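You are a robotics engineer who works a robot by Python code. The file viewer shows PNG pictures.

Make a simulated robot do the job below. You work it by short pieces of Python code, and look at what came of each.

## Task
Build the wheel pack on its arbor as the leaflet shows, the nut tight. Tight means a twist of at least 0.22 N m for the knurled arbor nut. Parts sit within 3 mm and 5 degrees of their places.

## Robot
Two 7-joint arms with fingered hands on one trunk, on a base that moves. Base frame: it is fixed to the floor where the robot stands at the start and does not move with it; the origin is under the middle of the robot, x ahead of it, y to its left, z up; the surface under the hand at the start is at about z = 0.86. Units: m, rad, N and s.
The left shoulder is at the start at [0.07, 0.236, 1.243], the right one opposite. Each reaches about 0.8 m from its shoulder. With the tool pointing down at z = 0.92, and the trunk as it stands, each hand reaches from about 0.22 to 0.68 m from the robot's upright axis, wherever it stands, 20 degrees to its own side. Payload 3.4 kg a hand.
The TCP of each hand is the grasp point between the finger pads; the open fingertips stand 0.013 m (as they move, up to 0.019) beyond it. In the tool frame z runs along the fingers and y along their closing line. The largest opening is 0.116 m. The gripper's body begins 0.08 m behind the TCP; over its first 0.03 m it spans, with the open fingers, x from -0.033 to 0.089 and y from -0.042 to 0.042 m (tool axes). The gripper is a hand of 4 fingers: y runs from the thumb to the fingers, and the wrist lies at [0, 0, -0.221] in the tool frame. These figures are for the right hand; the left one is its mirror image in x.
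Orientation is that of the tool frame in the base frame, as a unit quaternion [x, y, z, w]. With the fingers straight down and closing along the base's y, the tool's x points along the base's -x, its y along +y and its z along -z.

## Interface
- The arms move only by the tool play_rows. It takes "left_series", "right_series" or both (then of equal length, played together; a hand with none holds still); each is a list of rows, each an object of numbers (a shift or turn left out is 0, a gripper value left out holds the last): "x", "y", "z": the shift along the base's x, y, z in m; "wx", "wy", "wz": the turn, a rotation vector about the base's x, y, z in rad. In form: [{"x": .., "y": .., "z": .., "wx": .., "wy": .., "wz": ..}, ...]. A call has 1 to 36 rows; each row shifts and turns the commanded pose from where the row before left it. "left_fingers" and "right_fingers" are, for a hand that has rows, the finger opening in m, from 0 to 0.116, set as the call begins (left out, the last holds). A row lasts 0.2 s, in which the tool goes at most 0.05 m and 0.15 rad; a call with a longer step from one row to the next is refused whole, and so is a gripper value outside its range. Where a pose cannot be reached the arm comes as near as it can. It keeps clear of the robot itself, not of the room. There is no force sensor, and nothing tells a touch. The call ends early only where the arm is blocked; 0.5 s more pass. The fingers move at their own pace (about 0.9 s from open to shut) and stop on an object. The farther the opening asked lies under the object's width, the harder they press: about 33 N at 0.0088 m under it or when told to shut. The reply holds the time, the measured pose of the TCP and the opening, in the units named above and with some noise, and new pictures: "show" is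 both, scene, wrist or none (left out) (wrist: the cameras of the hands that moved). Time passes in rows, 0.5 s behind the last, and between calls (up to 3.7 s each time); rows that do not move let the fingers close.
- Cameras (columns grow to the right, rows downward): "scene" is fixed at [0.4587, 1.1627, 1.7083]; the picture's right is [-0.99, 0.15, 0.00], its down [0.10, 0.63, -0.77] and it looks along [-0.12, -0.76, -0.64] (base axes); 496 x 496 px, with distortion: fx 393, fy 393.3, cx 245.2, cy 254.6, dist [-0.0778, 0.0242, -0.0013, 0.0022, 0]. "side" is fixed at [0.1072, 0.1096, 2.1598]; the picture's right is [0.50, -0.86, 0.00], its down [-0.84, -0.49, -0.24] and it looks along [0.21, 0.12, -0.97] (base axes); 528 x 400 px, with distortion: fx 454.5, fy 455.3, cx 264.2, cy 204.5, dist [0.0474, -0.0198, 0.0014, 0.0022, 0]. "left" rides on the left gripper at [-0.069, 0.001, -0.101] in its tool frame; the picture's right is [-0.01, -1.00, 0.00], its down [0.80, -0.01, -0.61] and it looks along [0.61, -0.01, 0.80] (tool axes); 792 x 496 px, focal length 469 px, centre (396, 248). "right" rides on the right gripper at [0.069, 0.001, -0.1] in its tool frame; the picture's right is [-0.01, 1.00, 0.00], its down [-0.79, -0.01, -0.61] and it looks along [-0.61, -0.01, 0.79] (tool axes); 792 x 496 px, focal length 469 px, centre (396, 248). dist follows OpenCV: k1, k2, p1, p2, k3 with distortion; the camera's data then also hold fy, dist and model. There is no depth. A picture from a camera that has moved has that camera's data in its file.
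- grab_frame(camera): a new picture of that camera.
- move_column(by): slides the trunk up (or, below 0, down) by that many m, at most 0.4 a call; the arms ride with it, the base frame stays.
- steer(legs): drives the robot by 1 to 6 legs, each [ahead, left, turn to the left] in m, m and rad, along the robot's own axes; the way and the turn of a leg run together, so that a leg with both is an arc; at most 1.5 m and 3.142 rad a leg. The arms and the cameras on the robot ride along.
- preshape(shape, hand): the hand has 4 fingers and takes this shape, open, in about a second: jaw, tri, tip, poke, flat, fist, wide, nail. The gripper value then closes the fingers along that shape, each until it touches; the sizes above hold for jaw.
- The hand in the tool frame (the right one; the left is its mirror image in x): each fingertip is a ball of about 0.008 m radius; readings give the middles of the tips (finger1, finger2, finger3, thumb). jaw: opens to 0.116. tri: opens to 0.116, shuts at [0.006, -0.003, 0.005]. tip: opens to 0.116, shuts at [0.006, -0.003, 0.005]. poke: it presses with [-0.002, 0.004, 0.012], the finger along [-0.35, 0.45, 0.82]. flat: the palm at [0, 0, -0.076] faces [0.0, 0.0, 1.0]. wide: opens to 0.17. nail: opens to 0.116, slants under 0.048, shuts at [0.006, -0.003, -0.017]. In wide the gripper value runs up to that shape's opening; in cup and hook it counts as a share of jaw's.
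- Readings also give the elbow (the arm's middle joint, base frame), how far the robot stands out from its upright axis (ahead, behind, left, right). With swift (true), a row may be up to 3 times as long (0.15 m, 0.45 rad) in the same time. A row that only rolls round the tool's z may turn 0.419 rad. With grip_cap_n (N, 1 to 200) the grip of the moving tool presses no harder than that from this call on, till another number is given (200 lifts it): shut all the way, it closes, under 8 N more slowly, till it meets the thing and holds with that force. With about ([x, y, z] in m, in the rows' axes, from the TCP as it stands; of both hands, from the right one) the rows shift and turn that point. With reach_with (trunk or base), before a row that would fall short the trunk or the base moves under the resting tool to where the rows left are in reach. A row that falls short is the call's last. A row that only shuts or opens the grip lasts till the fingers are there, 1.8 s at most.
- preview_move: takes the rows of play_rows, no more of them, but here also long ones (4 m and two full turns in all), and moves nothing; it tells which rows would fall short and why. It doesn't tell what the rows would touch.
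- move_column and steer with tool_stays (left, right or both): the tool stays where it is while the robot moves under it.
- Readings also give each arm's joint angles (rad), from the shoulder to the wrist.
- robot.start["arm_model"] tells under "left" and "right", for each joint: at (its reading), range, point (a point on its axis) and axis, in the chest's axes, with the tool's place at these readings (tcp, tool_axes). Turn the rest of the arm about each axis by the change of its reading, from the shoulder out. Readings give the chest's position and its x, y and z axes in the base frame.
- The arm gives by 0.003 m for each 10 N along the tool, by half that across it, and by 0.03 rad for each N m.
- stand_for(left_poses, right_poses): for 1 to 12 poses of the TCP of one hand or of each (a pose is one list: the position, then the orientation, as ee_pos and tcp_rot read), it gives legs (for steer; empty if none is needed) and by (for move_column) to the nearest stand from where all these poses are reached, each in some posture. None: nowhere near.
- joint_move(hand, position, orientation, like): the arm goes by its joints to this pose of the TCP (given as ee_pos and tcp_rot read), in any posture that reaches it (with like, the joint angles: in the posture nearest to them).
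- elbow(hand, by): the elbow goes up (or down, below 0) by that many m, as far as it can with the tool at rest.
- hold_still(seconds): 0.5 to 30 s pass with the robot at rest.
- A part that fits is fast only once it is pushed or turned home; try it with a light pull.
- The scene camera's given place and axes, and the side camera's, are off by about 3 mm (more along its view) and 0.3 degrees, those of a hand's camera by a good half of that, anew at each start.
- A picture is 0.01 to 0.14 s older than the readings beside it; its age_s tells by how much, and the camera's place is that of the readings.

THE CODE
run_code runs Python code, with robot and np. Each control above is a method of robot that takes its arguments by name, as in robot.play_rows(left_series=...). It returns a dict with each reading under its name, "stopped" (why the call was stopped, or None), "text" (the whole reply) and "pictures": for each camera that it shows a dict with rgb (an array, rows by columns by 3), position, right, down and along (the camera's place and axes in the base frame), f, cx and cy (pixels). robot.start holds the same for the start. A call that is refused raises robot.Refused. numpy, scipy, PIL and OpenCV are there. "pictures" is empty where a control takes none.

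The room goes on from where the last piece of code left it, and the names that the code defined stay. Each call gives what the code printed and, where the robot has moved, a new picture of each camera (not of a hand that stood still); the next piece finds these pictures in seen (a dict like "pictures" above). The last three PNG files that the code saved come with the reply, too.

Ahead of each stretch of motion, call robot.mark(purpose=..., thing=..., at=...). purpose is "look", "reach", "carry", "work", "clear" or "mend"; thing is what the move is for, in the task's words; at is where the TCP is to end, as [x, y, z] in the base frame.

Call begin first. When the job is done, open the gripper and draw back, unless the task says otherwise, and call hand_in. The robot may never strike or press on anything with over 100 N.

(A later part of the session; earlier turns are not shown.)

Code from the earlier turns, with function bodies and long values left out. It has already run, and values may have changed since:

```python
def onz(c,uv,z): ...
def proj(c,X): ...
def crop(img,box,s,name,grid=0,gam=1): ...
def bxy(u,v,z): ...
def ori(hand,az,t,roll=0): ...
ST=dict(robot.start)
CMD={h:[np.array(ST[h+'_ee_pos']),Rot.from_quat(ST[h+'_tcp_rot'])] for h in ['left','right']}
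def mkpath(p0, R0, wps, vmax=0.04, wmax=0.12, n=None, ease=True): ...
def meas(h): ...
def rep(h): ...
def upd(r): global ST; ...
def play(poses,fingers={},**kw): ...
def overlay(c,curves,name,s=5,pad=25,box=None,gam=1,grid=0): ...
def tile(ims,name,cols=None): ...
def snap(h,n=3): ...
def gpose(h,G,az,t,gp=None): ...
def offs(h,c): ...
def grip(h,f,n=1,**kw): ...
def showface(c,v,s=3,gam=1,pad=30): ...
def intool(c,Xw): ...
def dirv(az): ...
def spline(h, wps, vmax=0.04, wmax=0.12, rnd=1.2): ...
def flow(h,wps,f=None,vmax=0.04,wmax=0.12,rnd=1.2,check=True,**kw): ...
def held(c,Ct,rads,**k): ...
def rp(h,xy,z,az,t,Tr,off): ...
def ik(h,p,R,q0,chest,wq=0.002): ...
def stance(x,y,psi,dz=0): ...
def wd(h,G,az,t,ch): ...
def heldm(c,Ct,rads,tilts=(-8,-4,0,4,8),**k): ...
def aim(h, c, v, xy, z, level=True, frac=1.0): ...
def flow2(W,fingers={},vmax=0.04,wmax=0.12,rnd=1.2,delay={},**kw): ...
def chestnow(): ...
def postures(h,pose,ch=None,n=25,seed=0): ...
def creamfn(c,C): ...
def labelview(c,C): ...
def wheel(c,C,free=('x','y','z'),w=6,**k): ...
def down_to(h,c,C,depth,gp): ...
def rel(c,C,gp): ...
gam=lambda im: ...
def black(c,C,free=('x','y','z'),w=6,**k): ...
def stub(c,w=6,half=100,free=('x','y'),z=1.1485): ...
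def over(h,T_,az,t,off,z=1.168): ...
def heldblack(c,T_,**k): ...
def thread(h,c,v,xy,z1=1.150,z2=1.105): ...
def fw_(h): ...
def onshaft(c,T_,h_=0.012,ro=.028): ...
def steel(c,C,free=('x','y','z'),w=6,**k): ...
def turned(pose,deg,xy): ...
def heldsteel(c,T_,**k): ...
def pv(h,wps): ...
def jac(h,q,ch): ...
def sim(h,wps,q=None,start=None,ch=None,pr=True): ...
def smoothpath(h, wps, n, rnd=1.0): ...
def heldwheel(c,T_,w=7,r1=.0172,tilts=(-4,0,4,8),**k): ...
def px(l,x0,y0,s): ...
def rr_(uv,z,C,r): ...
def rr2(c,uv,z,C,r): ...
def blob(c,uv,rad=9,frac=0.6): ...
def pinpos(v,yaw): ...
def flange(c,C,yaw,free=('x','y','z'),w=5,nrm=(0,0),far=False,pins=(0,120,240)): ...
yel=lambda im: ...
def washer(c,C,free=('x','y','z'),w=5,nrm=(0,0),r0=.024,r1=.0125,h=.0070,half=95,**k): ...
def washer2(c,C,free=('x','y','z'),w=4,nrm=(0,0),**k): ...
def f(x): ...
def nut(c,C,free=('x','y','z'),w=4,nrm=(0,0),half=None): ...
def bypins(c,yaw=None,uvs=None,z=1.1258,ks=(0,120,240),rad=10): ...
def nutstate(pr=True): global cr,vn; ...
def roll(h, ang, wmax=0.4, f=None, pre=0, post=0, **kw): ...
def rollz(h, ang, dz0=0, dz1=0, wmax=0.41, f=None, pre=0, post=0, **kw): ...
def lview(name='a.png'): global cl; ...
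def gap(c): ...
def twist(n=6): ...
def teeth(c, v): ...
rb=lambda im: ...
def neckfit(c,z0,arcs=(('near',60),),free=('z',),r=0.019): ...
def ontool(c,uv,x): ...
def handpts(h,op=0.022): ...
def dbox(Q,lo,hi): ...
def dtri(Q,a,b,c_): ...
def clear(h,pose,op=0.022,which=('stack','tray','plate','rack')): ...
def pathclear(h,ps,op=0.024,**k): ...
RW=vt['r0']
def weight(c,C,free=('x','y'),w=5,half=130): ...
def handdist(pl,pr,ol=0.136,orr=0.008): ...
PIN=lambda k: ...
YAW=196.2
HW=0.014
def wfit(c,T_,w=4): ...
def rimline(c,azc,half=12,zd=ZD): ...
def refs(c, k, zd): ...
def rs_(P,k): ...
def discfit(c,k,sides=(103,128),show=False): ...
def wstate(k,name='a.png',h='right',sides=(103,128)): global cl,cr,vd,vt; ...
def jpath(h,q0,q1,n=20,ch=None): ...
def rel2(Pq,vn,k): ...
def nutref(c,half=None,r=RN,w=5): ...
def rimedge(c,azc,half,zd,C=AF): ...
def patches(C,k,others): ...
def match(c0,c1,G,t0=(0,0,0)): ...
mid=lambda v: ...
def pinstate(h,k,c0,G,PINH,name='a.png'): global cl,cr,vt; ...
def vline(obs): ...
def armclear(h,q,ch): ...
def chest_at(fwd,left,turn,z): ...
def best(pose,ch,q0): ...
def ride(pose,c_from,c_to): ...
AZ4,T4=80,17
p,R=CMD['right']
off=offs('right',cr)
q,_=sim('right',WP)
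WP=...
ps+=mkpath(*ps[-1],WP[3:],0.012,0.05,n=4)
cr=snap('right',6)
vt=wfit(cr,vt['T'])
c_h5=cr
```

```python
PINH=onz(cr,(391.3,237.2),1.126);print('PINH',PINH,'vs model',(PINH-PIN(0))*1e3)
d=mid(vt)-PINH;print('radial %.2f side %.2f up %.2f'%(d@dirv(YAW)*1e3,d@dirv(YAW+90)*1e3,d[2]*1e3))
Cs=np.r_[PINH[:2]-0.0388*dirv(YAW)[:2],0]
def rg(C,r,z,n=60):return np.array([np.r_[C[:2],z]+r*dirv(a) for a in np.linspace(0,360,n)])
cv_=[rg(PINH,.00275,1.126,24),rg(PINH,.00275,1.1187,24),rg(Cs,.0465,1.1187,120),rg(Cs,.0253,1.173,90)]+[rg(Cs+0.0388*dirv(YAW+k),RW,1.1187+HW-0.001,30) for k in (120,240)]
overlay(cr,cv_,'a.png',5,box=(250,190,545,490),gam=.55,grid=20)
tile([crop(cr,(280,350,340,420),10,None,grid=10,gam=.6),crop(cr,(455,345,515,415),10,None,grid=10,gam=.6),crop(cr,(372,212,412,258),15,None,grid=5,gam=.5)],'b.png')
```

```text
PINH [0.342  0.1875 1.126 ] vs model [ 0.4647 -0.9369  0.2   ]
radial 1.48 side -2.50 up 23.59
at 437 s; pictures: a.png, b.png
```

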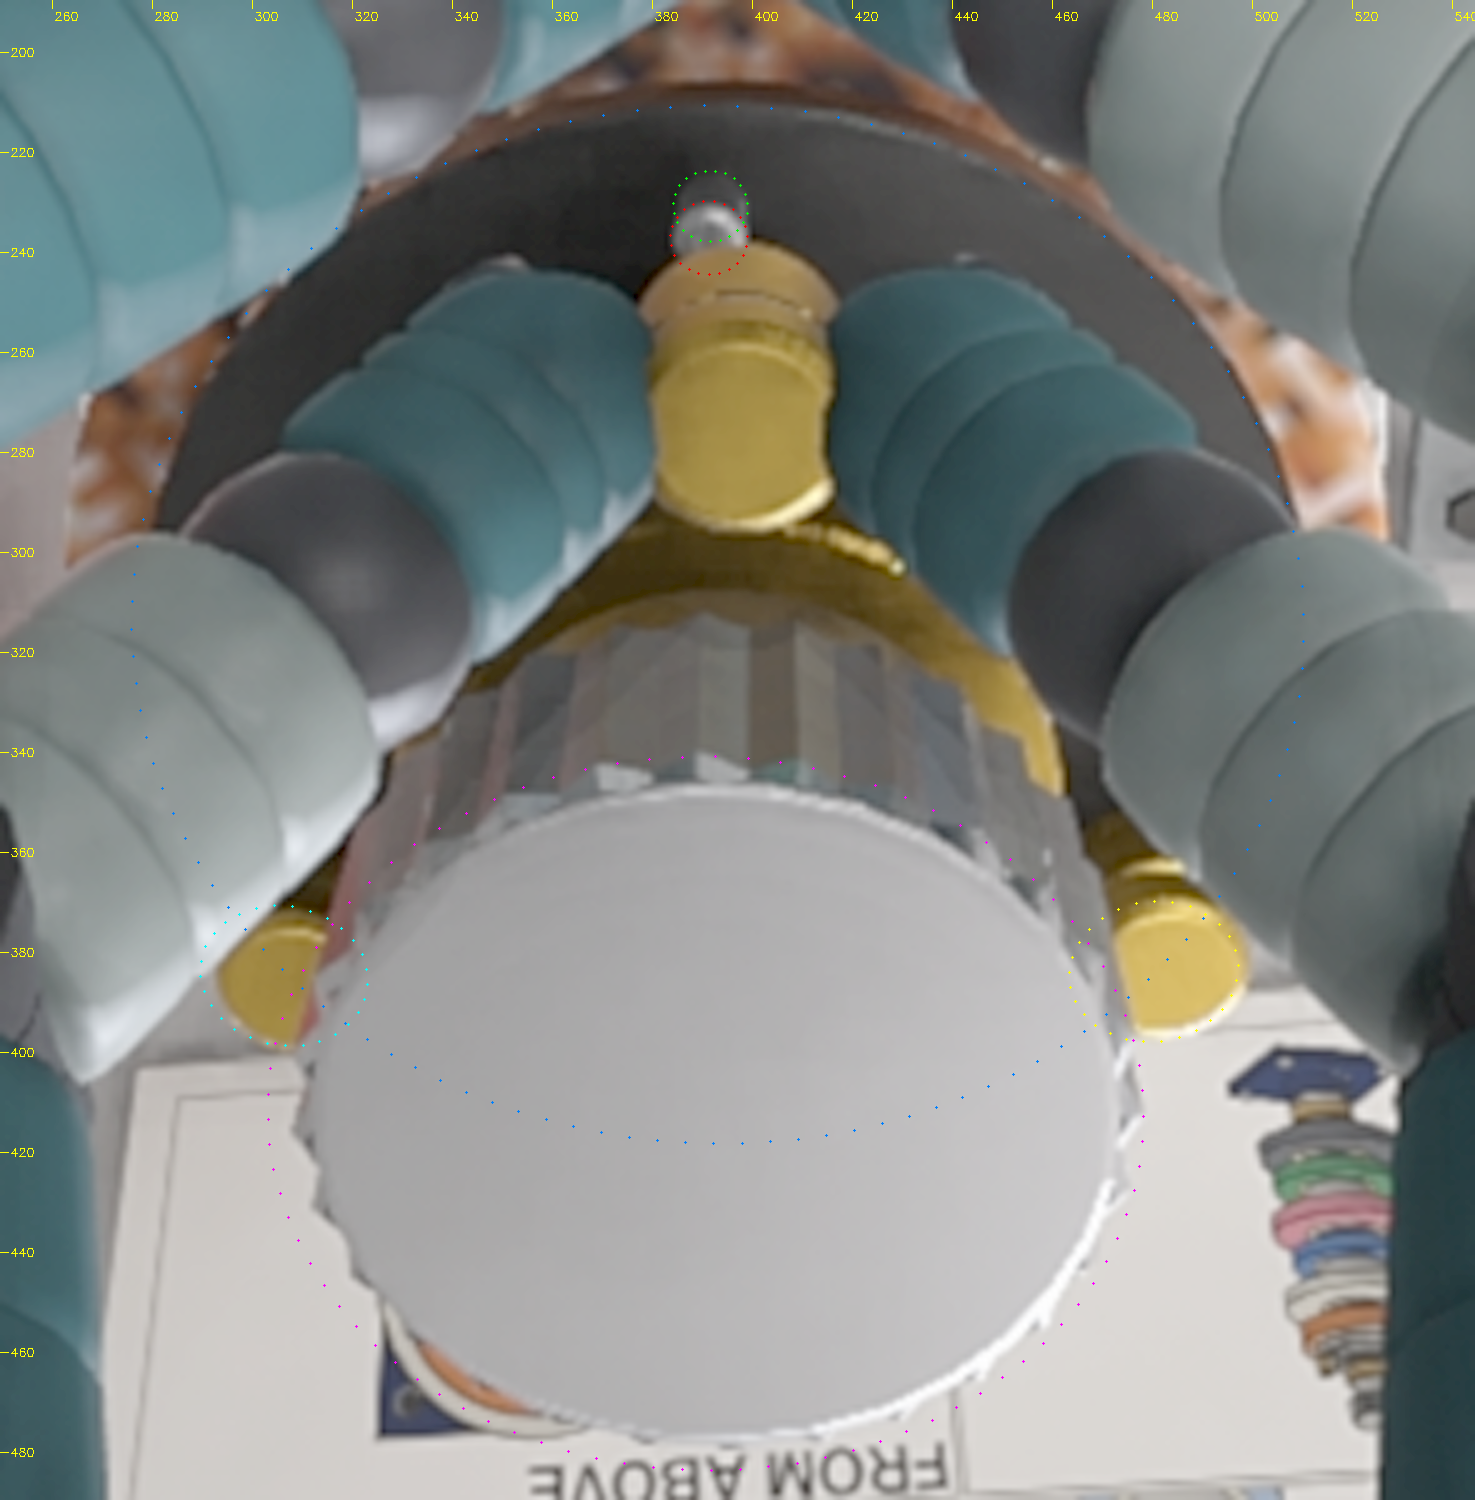

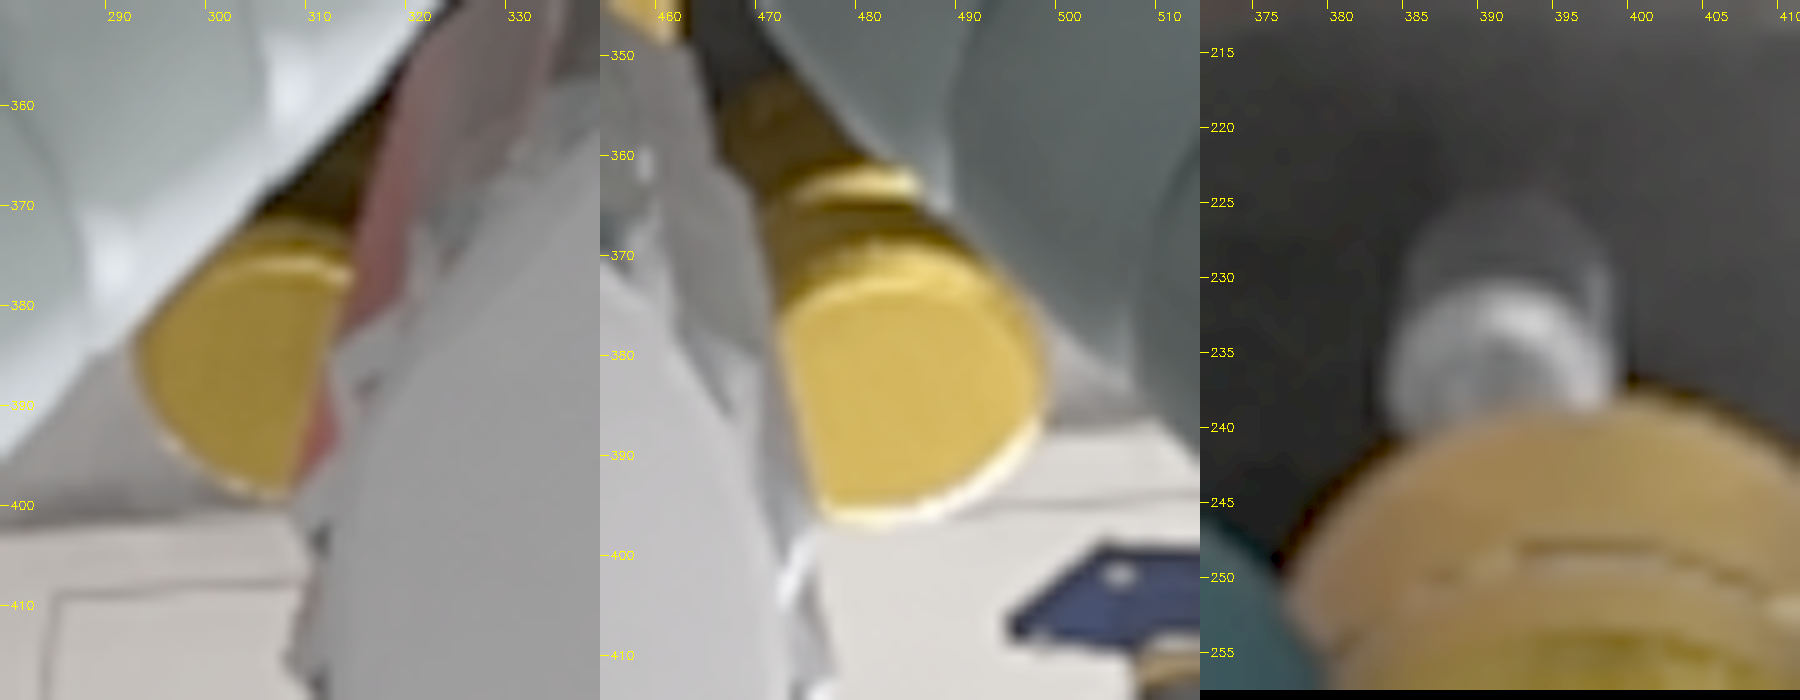

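```python
PINH=onz(cr,(391.3,237.2),1.1245);Cs=np.r_[PINH[:2]-0.0388*dirv(YAW)[:2],0]
d=mid(vt)-PINH;print('radial %.2f side %.2f up %.2f'%(d@dirv(YAW)*1e3,d@dirv(YAW+90)*1e3,d[2]*1e3))
G=[g_-[0,0,0.0015] for g_ in patches(Cs,0,[(120,True),(240,True)])]
p,R=CMD['right'];P=(p-np.r_[d[:2],0]+[0,0,-0.0218],R)
robot.mark(purpose='carry',thing='last weight onto the front pin',at=[float(x) for x in P[0]])
play({'right':mkpath(p,R,[(p-np.r_[d[:2],0]*0.8+[0,0,-0.009],R),P],n=5)})
d=pinstate('right',0,c_h5,G,PINH)
overlay(cr,G,'b.png',3,box=(230,160,570,496),gam=.55,grid=20);
```

```text
radial 1.99 side -2.54 up 25.09
right pos [0.3279 0.182  1.1498] err mm [-0.3  1.   2.7] rot err deg [-0.34 -0.2   0.02] grip 0.0026 q [ 1.2   0.5  -1.32  2.16  1.6  -1.66  0.52] elbow [0.5728, -0.0348, 1.3004]
right true-cmd mm [-1.9  2.   2.9] deg [-0.38 -0.29 -0.08]
weight top [0.3418 0.1877 1.1441] bottom [0.3415 0.1875 1.1301] bottom vs top: fwd 0.36, y -0.00 mm T [-17.15   0.31   1.02] res 0.01 0.02
shift mm [-0.63  0.27  2.01] ncc [0.6, 0.89, 0.86, 0.95, 0.91, 0.88, 0.96, -0.32, 0.38]
weight axis minus pin: radial 0.33 side 0.26, underside over pin top 3.57 mm; hand above cmd 0.9 mm
[[ 0.0184  0.005   0.0031]
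 [-0.0184  0.013   0.0045]
 [-0.0197 -0.0119  0.0052]
 [ 0.0179 -0.0043  0.0031]]
at 438 s; pictures: scene, right, side, a.png, b.png
```

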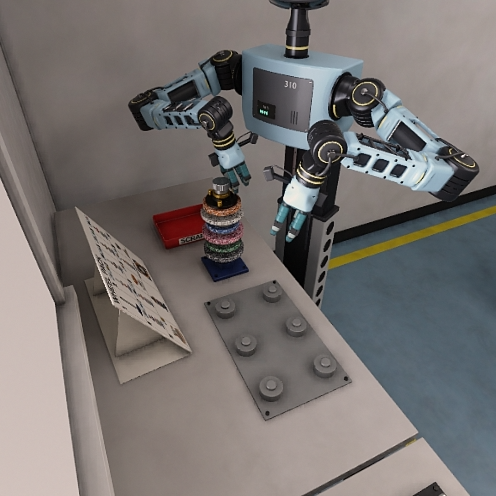

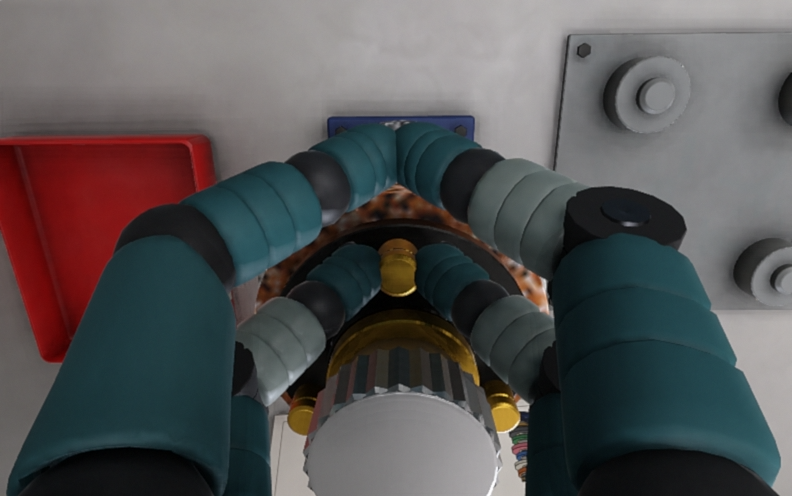

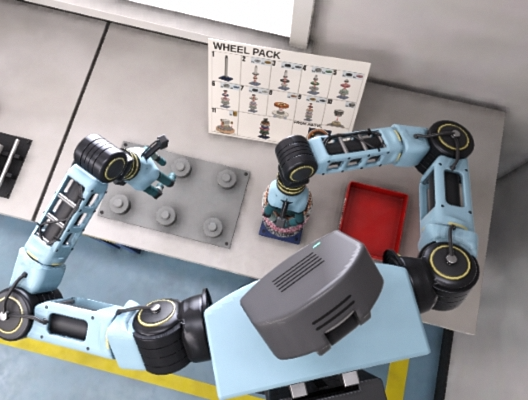

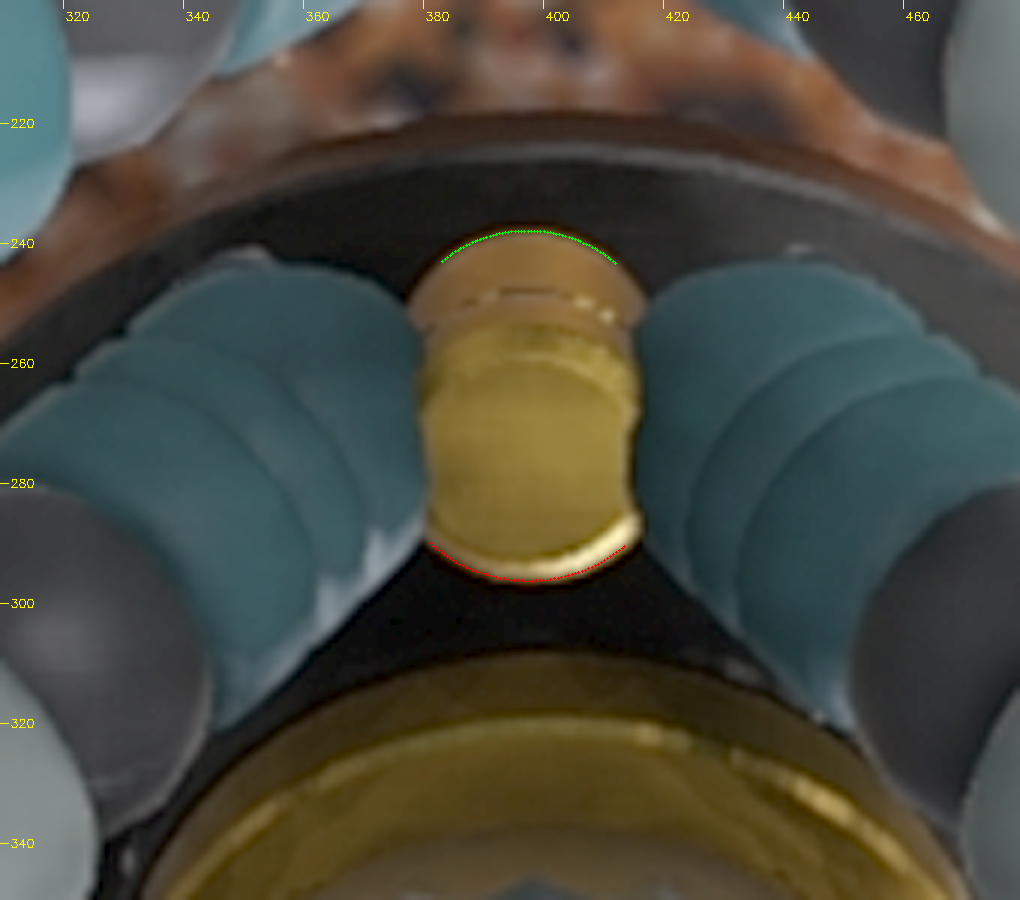

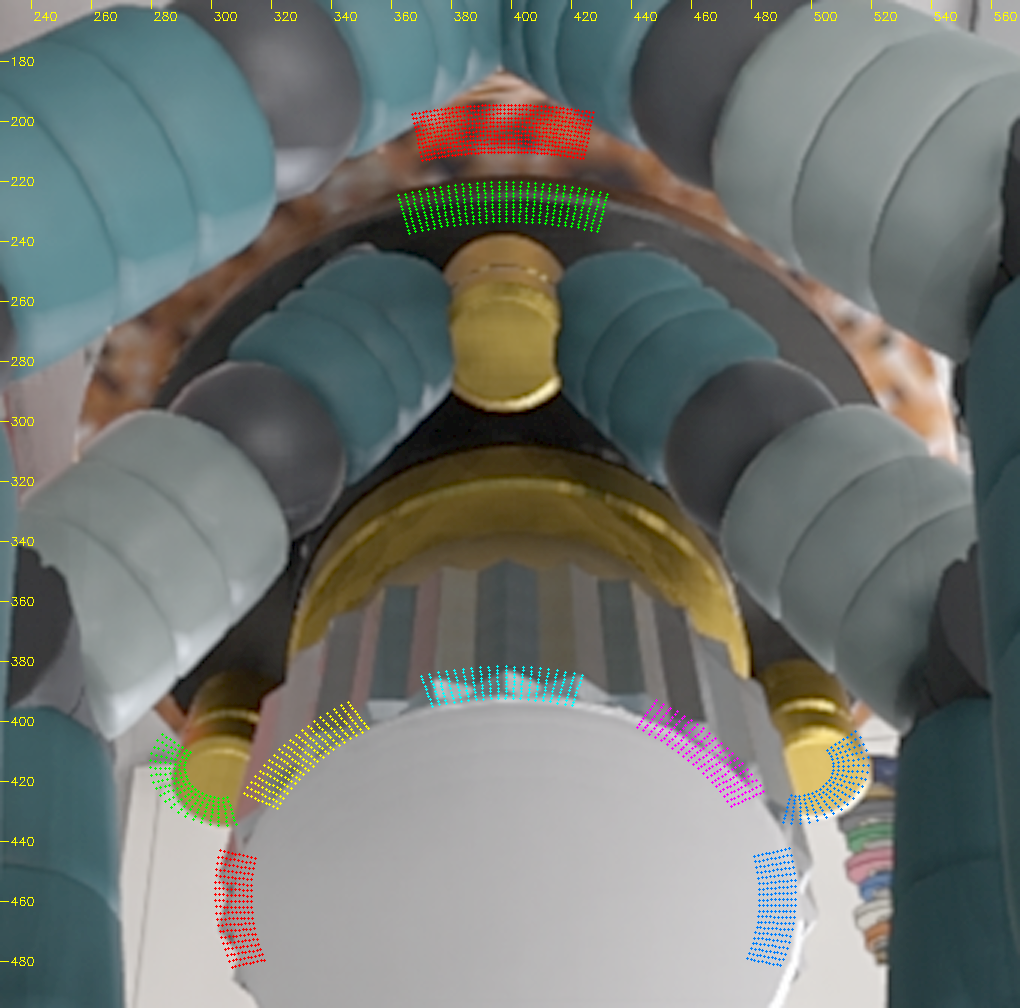

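```python
G=G[:7]
p,R=CMD['right'];cxy=-0.00045*dirv(YAW)-0.00025*dirv(YAW+90)
robot.mark(purpose='work',thing='last weight onto the front pin',at=[float(x) for x in p+cxy+[0,0,-0.0075]])
play({'right':[(p+cxy+[0,0,z],R) for z in (-0.0015,-0.0035,-0.0055,-0.0075)]})
d=pinstate('right',0,c_h5,G,PINH)
```

```text
right pos [0.3279 0.1822 1.1422] err mm [-0.7  0.9  2.6] rot err deg [-0.34 -0.2   0.02] grip 0.0026 q [ 1.19  0.51 -1.33  2.16  1.58 -1.65  0.51] elbow [0.5674, -0.0377, 1.2975]
right true-cmd mm [-1.3  0.8  2. ] deg [-0.41 -0.17  0.04]
weight top [0.3426 0.187  1.1356] bottom [0.3423 0.1868 1.1216] bottom vs top: fwd 0.36, y 0.07 mm T [-17.06   0.38   1.05] res 0.01 0.01
shift mm [-0.89 -0.47  2.61] ncc [0.4, 0.45, 0.57, 0.95, 0.86, 0.81, 0.39]
weight axis minus pin: radial -0.71 side 0.50, underside over pin top -5.53 mm; hand above cmd -0.6 mm
[[ 0.0184  0.005   0.0031]
 [-0.0184  0.013   0.0045]
 [-0.0197 -0.0119  0.0052]
 [ 0.0179 -0.0043  0.0031]]
at 440 s; pictures: scene, right, side, a.png
```

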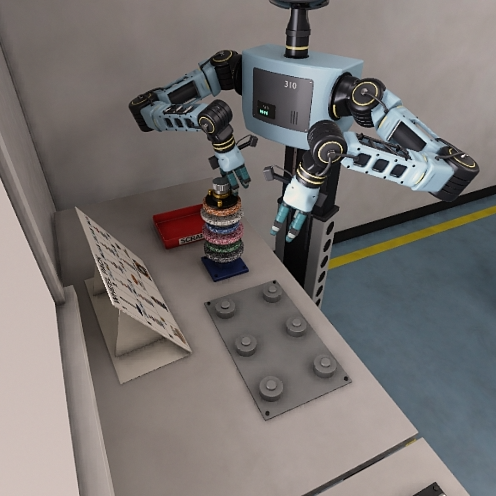

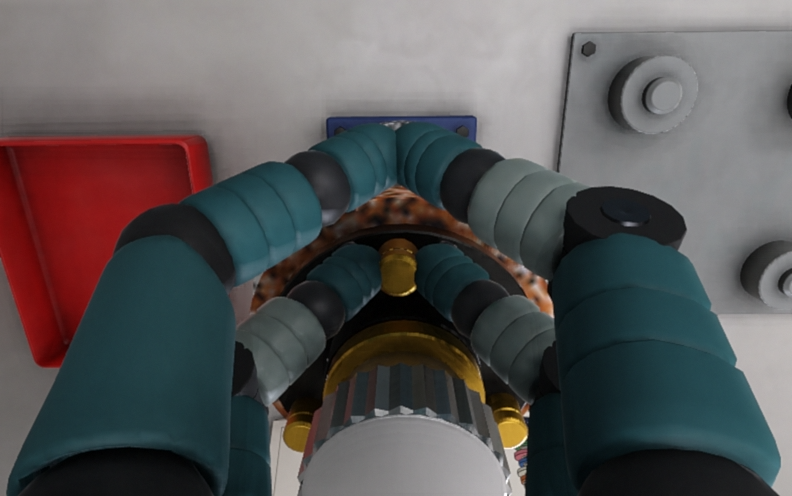

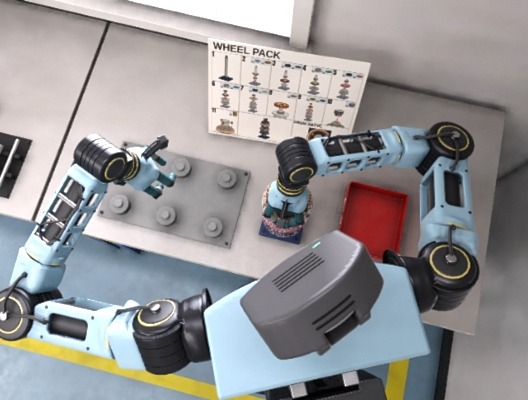

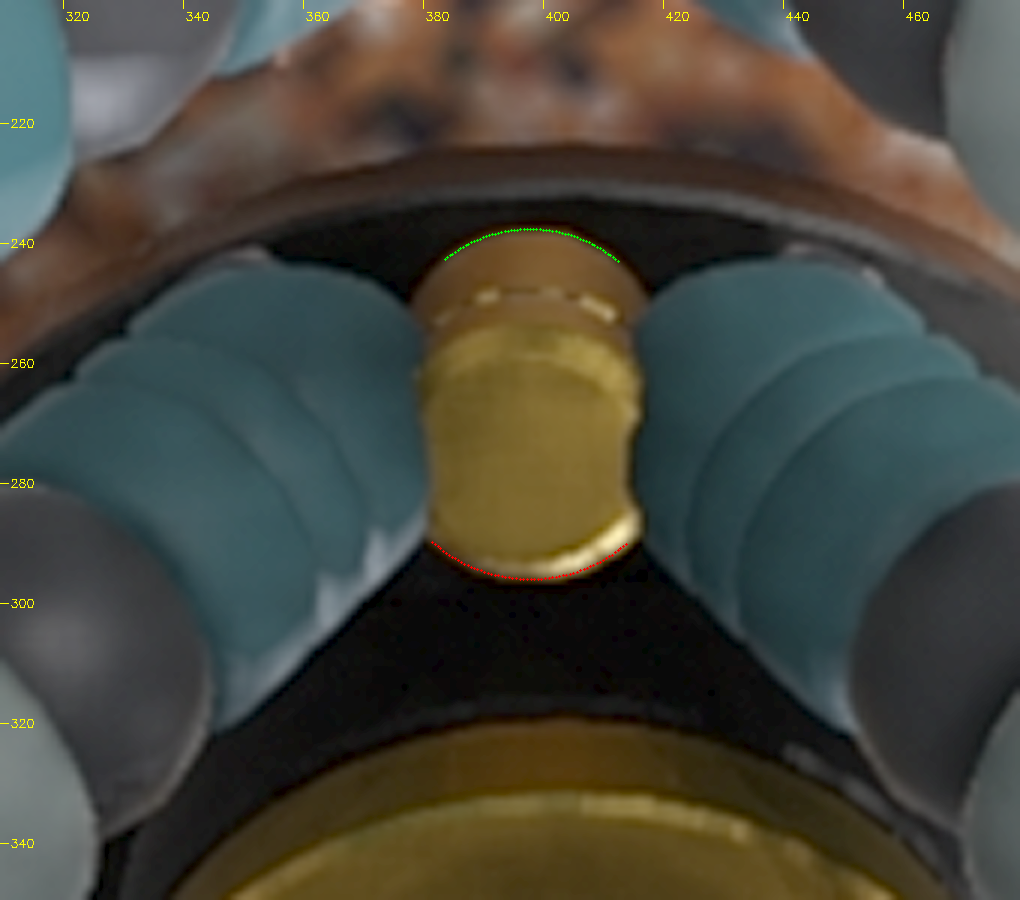

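```python
c_h6=cr;PINH2=mid(vt)+[0,0,0.0042];Cs2=np.r_[PINH2[:2]-0.0388*dirv(YAW)[:2],0];dzf=PINH2[2]-1.126
def ringp(r0,r1,a0,a1,z,nr=10,na=40):return np.array([np.r_[Cs2[:2],z+dzf]+r*dirv(a) for r in np.linspace(r0,r1,nr) for a in np.linspace(YAW+a0,YAW+a1,na)])
G2=[ringp(.0485,.054,-13,13,1.1093,12,50),ringp(.0455,.048,-18,18,1.118),ringp(.0215,.0245,-60,-30,1.1726),ringp(.0215,.0245,-15,15,1.1726),ringp(.0215,.0245,30,60,1.1726),ringp(.022,.027,-40,40,1.139)]
G2+=[np.array([np.r_[Cs2[:2],1.1322+dzf]+0.0388*dirv(YAW+kk)+r*dirv(a) for r in np.linspace(.003,.008,8) for a in np.linspace(YAW+a0,YAW+a1,24)]) for kk,a0,a1 in ((120,20,140),(240,-140,-20))]
overlay(cr,G2,'b.png',3,box=(230,160,570,496),gam=.55,grid=20)
p,R=CMD['right']
robot.mark(purpose='work',thing='press the last weight home',at=[float(x) for x in p+[0,0,-0.0088]])
play({'right':[(p+[0,0,z],R) for z in (-0.002,-0.004,-0.006,-0.0076,-0.0088)]})
d=pinstate('right',0,c_h6,G2,PINH2)
```

```text
right pos [0.3275 0.1815 1.138 ] err mm [-1.1  0.2  7.2] rot err deg [ 0.01 -0.28 -0.04] grip 0.0029 q [ 1.18  0.51 -1.34  2.16  1.57 -1.65  0.5 ] elbow [0.5719, -0.0397, 1.2907]
right true-cmd mm [-2.5  0.2  8.2] deg [-0.02 -0.18  0.18]
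weight top [0.3413 0.1867 1.1331] bottom [0.3413 0.1864 1.1191] bottom vs top: fwd 0.09, y -0.22 mm T [-17.06   0.64   1.05] res 0.00 0.01
shift mm [-0.8  -0.56  0.23] ncc [0.96, 0.88, 0.95, 0.94, 0.91, 0.95, 0.87, 0.86]
weight axis minus pin: radial 0.26 side -0.28, underside over pin top -6.93 mm; hand above cmd 8.0 mm
[[ 0.0184  0.005   0.0031]
 [-0.0183  0.0103  0.0056]
 [-0.0197 -0.0119  0.0052]
 [ 0.0179 -0.0043  0.0031]]
at 442 s; pictures: scene, right, side, b.png, a.png
```

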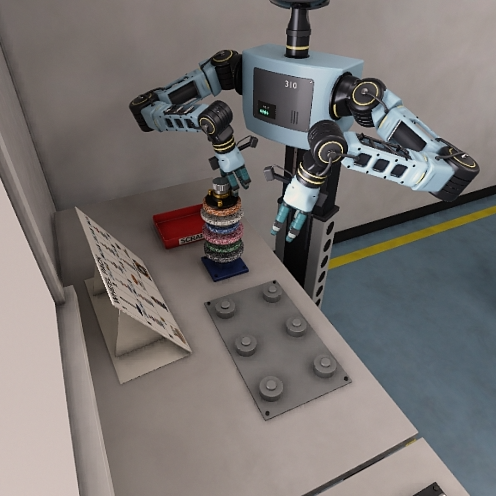

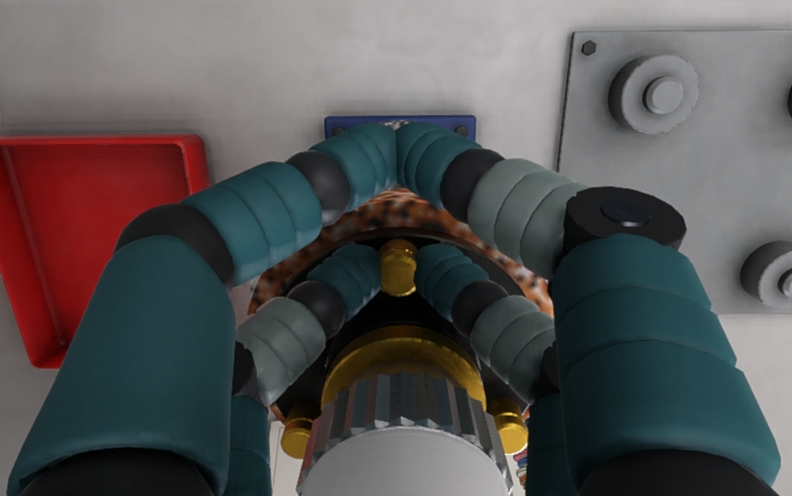

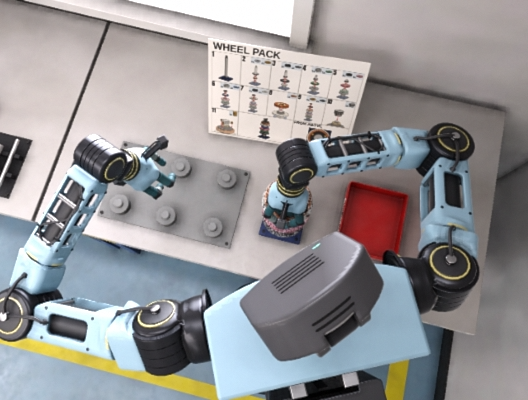

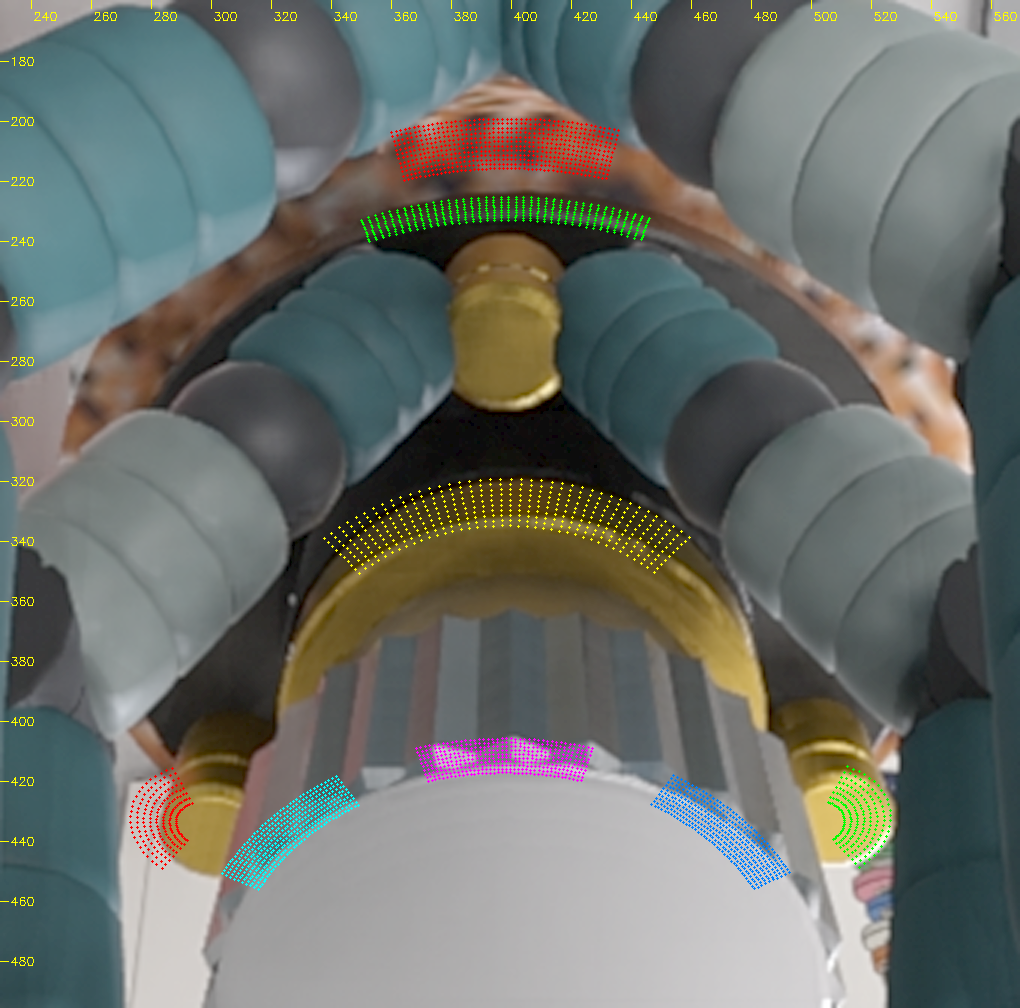

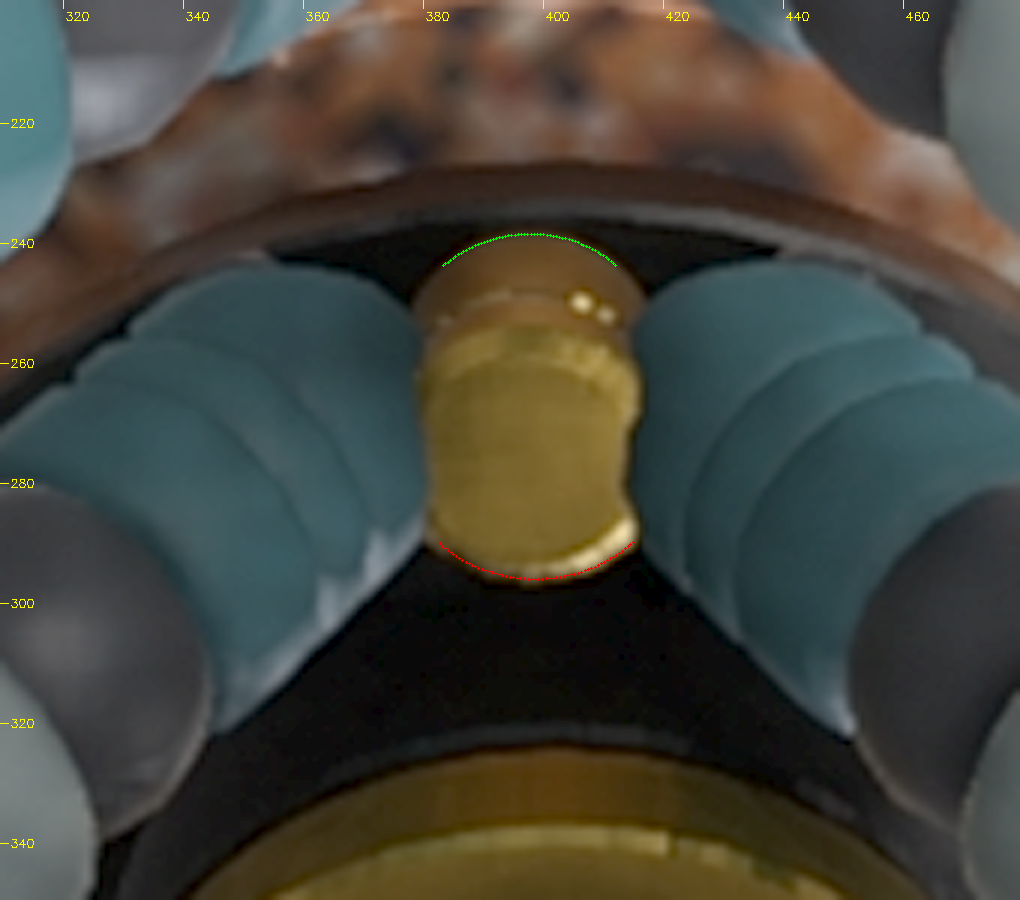

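```python
c_h7=cr;p,R=CMD['right']
robot.mark(purpose='work',thing='light pull on the last weight',at=[float(x) for x in p+[0,0,0.0085]])
play({'right':[(p+[0,0,z],R) for z in (0.003,0.006,0.0085)]})
d=pinstate('right',0,c_h6,G2,PINH2)
```

```text
right pos [0.3276 0.183  1.1403] err mm [-1.   1.7  1. ] rot err deg [-0.16  0.17 -0.02] grip 0.0025 q [ 1.18  0.52 -1.33  2.16  1.58 -1.65  0.5 ] elbow [0.5709, -0.0406, 1.2927]
right true-cmd mm [-1.3 -0.6  1.1] deg [-0.37  0.23  0.06]
weight top [0.3417 0.1855 1.1343] bottom [0.3417 0.1855 1.1203] bottom vs top: fwd -0.05, y -0.03 mm T [-16.24   0.6    1.3 ] res 0.25 0.01
shift mm [-0.03 -1.34 -0.33] ncc [0.96, 0.97, 0.97, 0.98, 0.98, 0.96, 0.97, 0.86]
weight axis minus pin: radial 0.70 side -0.13, underside over pin top -5.12 mm; hand above cmd 1.5 mm
[[ 0.0184  0.005   0.0031]
 [-0.0189  0.0118  0.005 ]
 [-0.0197 -0.0119  0.0052]
 [ 0.0179 -0.0043  0.0031]]
at 443 s; pictures: scene, side, a.png
```

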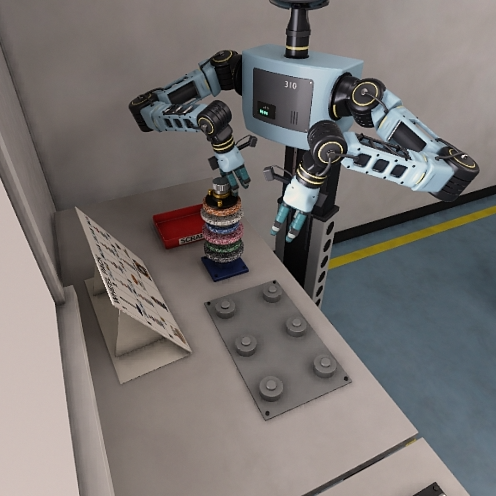

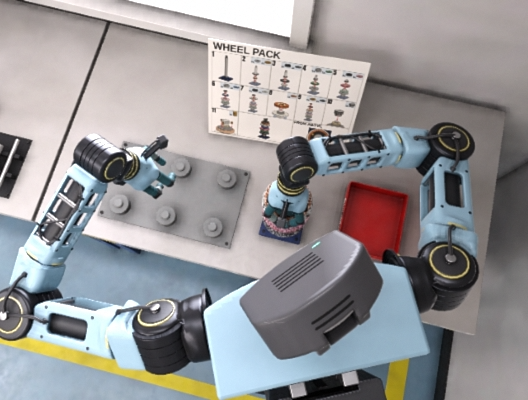

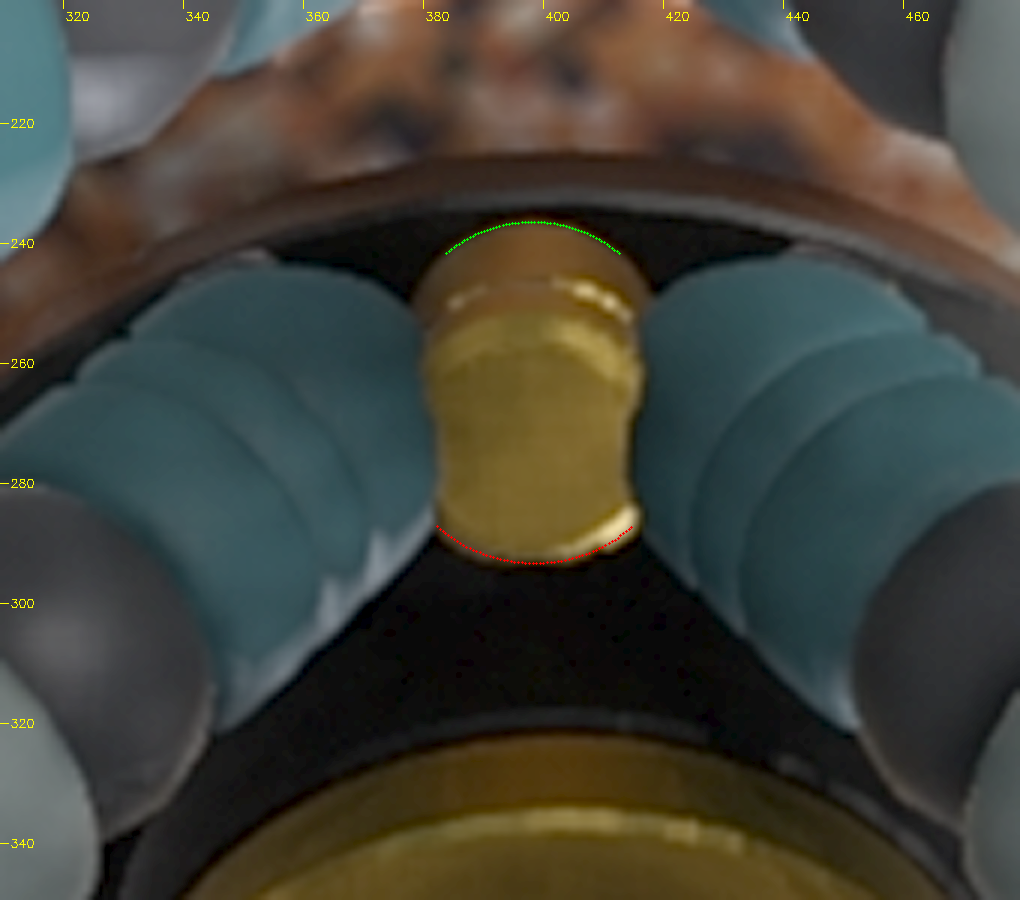

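```python
c_h8=cr;p,R=CMD['right']
play({'right':[(p+[0,0,0.002],R)]})
d=pinstate('right',0,c_h6,G2,PINH2)
tile([crop(c,(360,205,440,305),7,None,grid=10,gam=.5) for c in (c_h7,c_h8,cr)],'b.png')
```

```text
right pos [0.3289 0.1808 1.1442] err mm [ 0.3 -0.5  2.9] rot err deg [-0.28  0.04 -0.11] grip 0.0025 q [ 1.19  0.52 -1.32  2.16  1.59 -1.66  0.5 ] elbow [0.5708, -0.0405, 1.2968]
right true-cmd mm [0.7 1.2 3. ] deg [-0.24  0.08 -0.  ]
weight top [0.3442 0.1876 1.1382] bottom [0.3435 0.1872 1.1242] bottom vs top: fwd 0.79, y -0.12 mm T [-16.85   0.64   1.11] res 0.01 0.01
shift mm [ 1.24  0.63 -1.15] ncc [0.82, 0.91, 0.98, 0.96, 0.97, 0.95, 0.66, 0.91]
weight axis minus pin: radial -0.14 side 0.20, underside over pin top -0.38 mm; hand above cmd 4.1 mm
[[ 0.0184  0.005   0.0031]
 [-0.0189  0.0118  0.005 ]
 [-0.0197 -0.0119  0.0052]
 [ 0.0179 -0.0043  0.0031]]
at 444 s; pictures: scene, right, side, a.png, b.png
```

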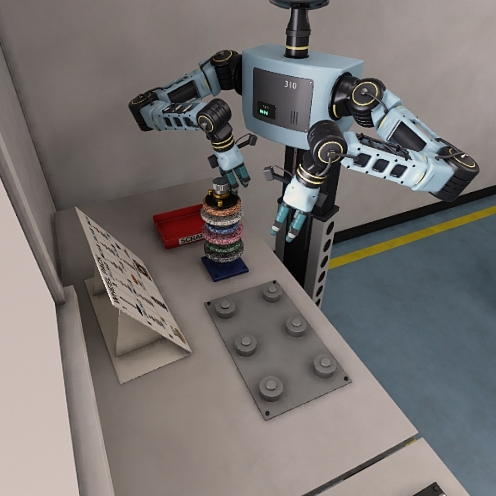

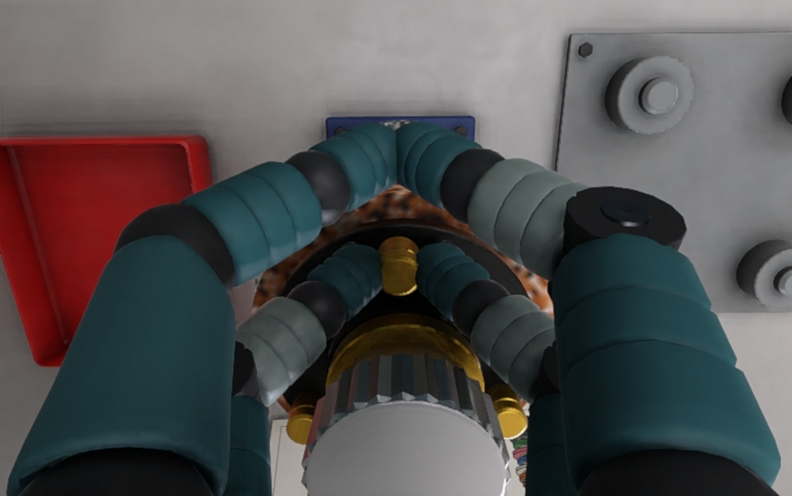

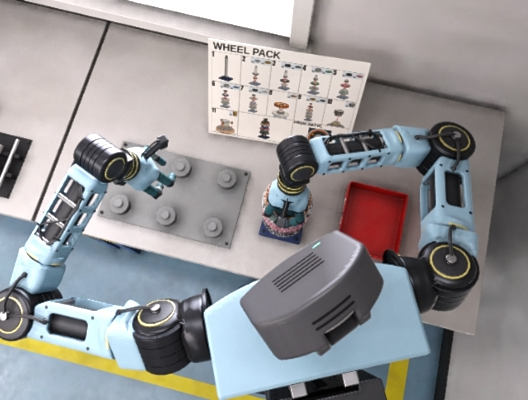

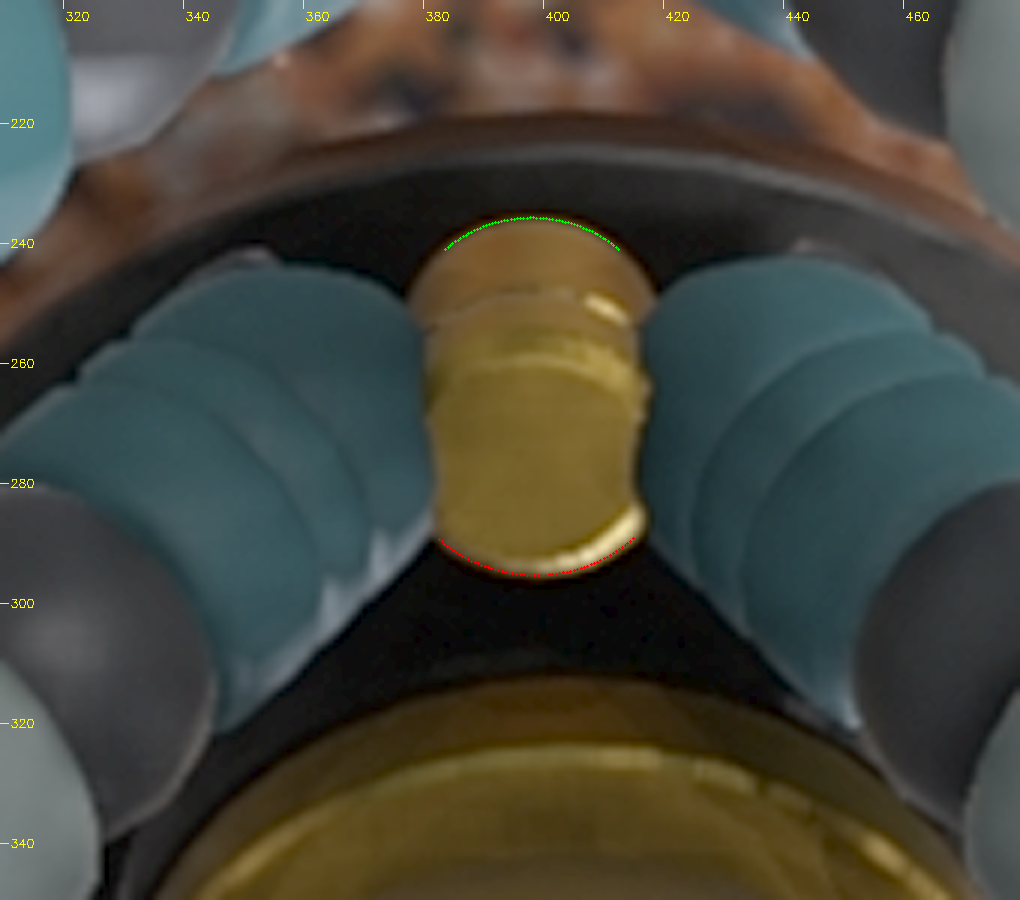

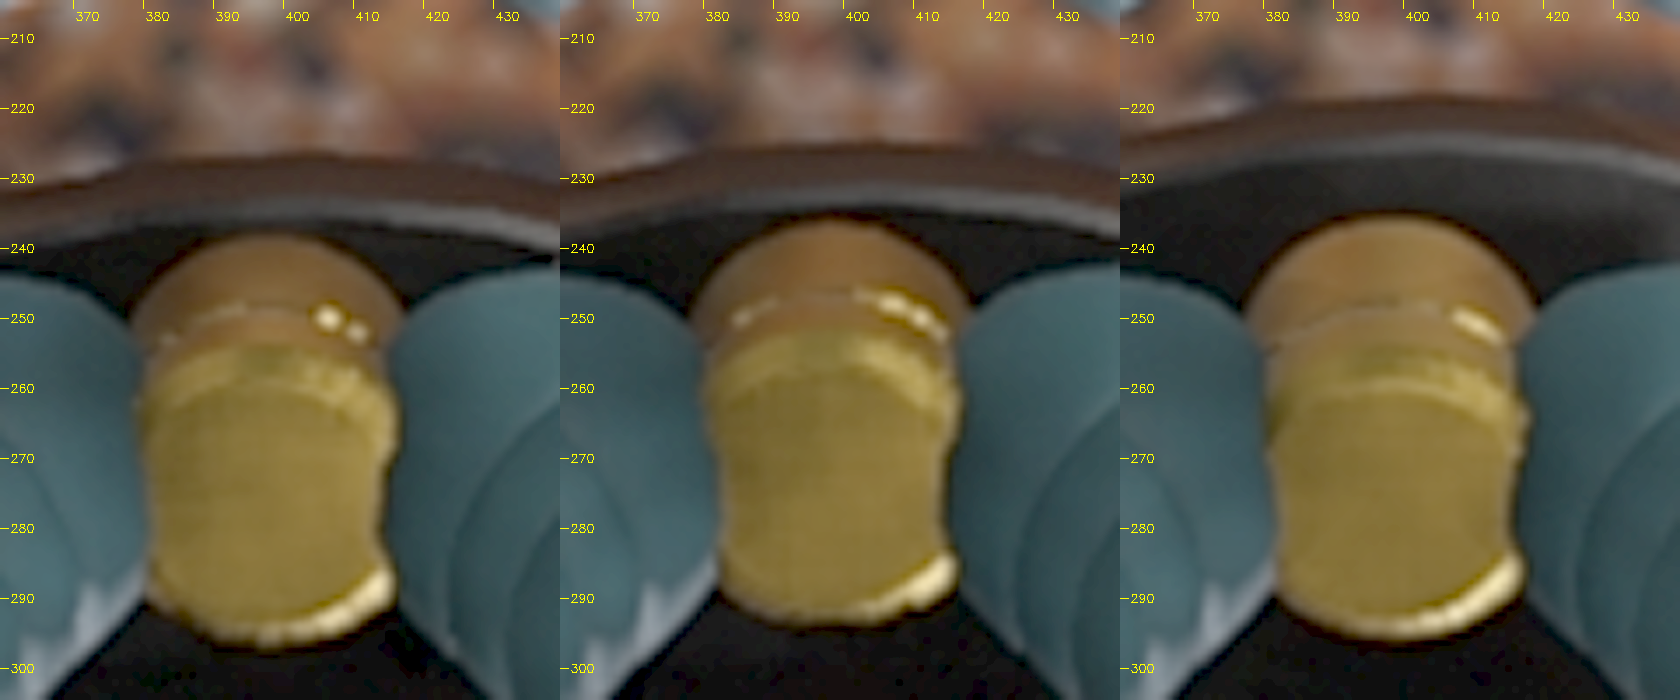

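```python
p,R=CMD['right'];Bw=p+R.apply(vt['TB']+R.inv().apply([0,0,-0.0]))
Gw=p+R.apply((vt['T']+vt['TB'])/2)-[0,0,HW/2]
Rn=ori('right',YAW,T4-1.8);D=Rn*R.inv();Pn=(Gw+D.apply(p-Gw)+[0,0,0.005],Rn)
robot.mark(purpose='mend',thing='last weight, freed by the pull: lift it clear of the pin',at=[float(x) for x in Pn[0]])
play({'right':[(p+[0,0,0.003],R),Pn]})
d=pinstate('right',0,c_h6,G2,PINH2);d0=pinstate('right',0,c_h5,G,PINH)
```

```text
right pos [0.3279 0.1828 1.1468] err mm [-0.1  1.6  1. ] rot err deg [ 0.03  0.25 -0.08] grip 0.0025 q [ 1.2   0.5  -1.33  2.18  1.57 -1.66  0.53] elbow [0.5665, -0.0366, 1.3]
right true-cmd mm [-0.3  0.7  0.5] deg [0.01 0.13 0.04]
weight top [0.3432 0.1869 1.1408] bottom [0.3431 0.1868 1.1268] bottom vs top: fwd 0.15, y -0.08 mm T [-17.16   0.56   1.03] res 0.01 0.03
shift mm [ 0.12  0.32 -1.77] ncc [0.55, 0.88, 0.93, 0.95, 0.96, 0.85, 0.79, 0.85]
weight axis minus pin: radial -0.43 side 0.49, underside over pin top 2.80 mm; hand above cmd 2.3 mm
[[ 0.0184  0.005   0.0031]
 [-0.0189  0.0118  0.005 ]
 [-0.0197 -0.0119  0.0052]
 [ 0.0179 -0.0043  0.0031]]
right true-cmd mm [-0.3  0.7  0.5] deg [0.01 0.13 0.04]
weight top [0.3432 0.1869 1.1408] bottom [0.343  0.1868 1.1268] bottom vs top: fwd 0.16, y -0.08 mm T [-17.16   0.56   1.03] res 0.01 0.01
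shift mm [-0.67 -0.02  0.74] ncc [0.7, 0.84, 0.85, 0.84, 0.95, 0.88, 0.95]
weight axis minus pin: radial -1.00 side 1.08, underside over pin top 1.57 mm; hand above cmd -0.2 mm
[[ 0.0184  0.005   0.0031]
 [-0.0189  0.0118  0.005 ]
 [-0.0197 -0.0119  0.0052]
 [ 0.0179 -0.0043  0.0031]]
at 445 s; pictures: scene, side, a.png
```

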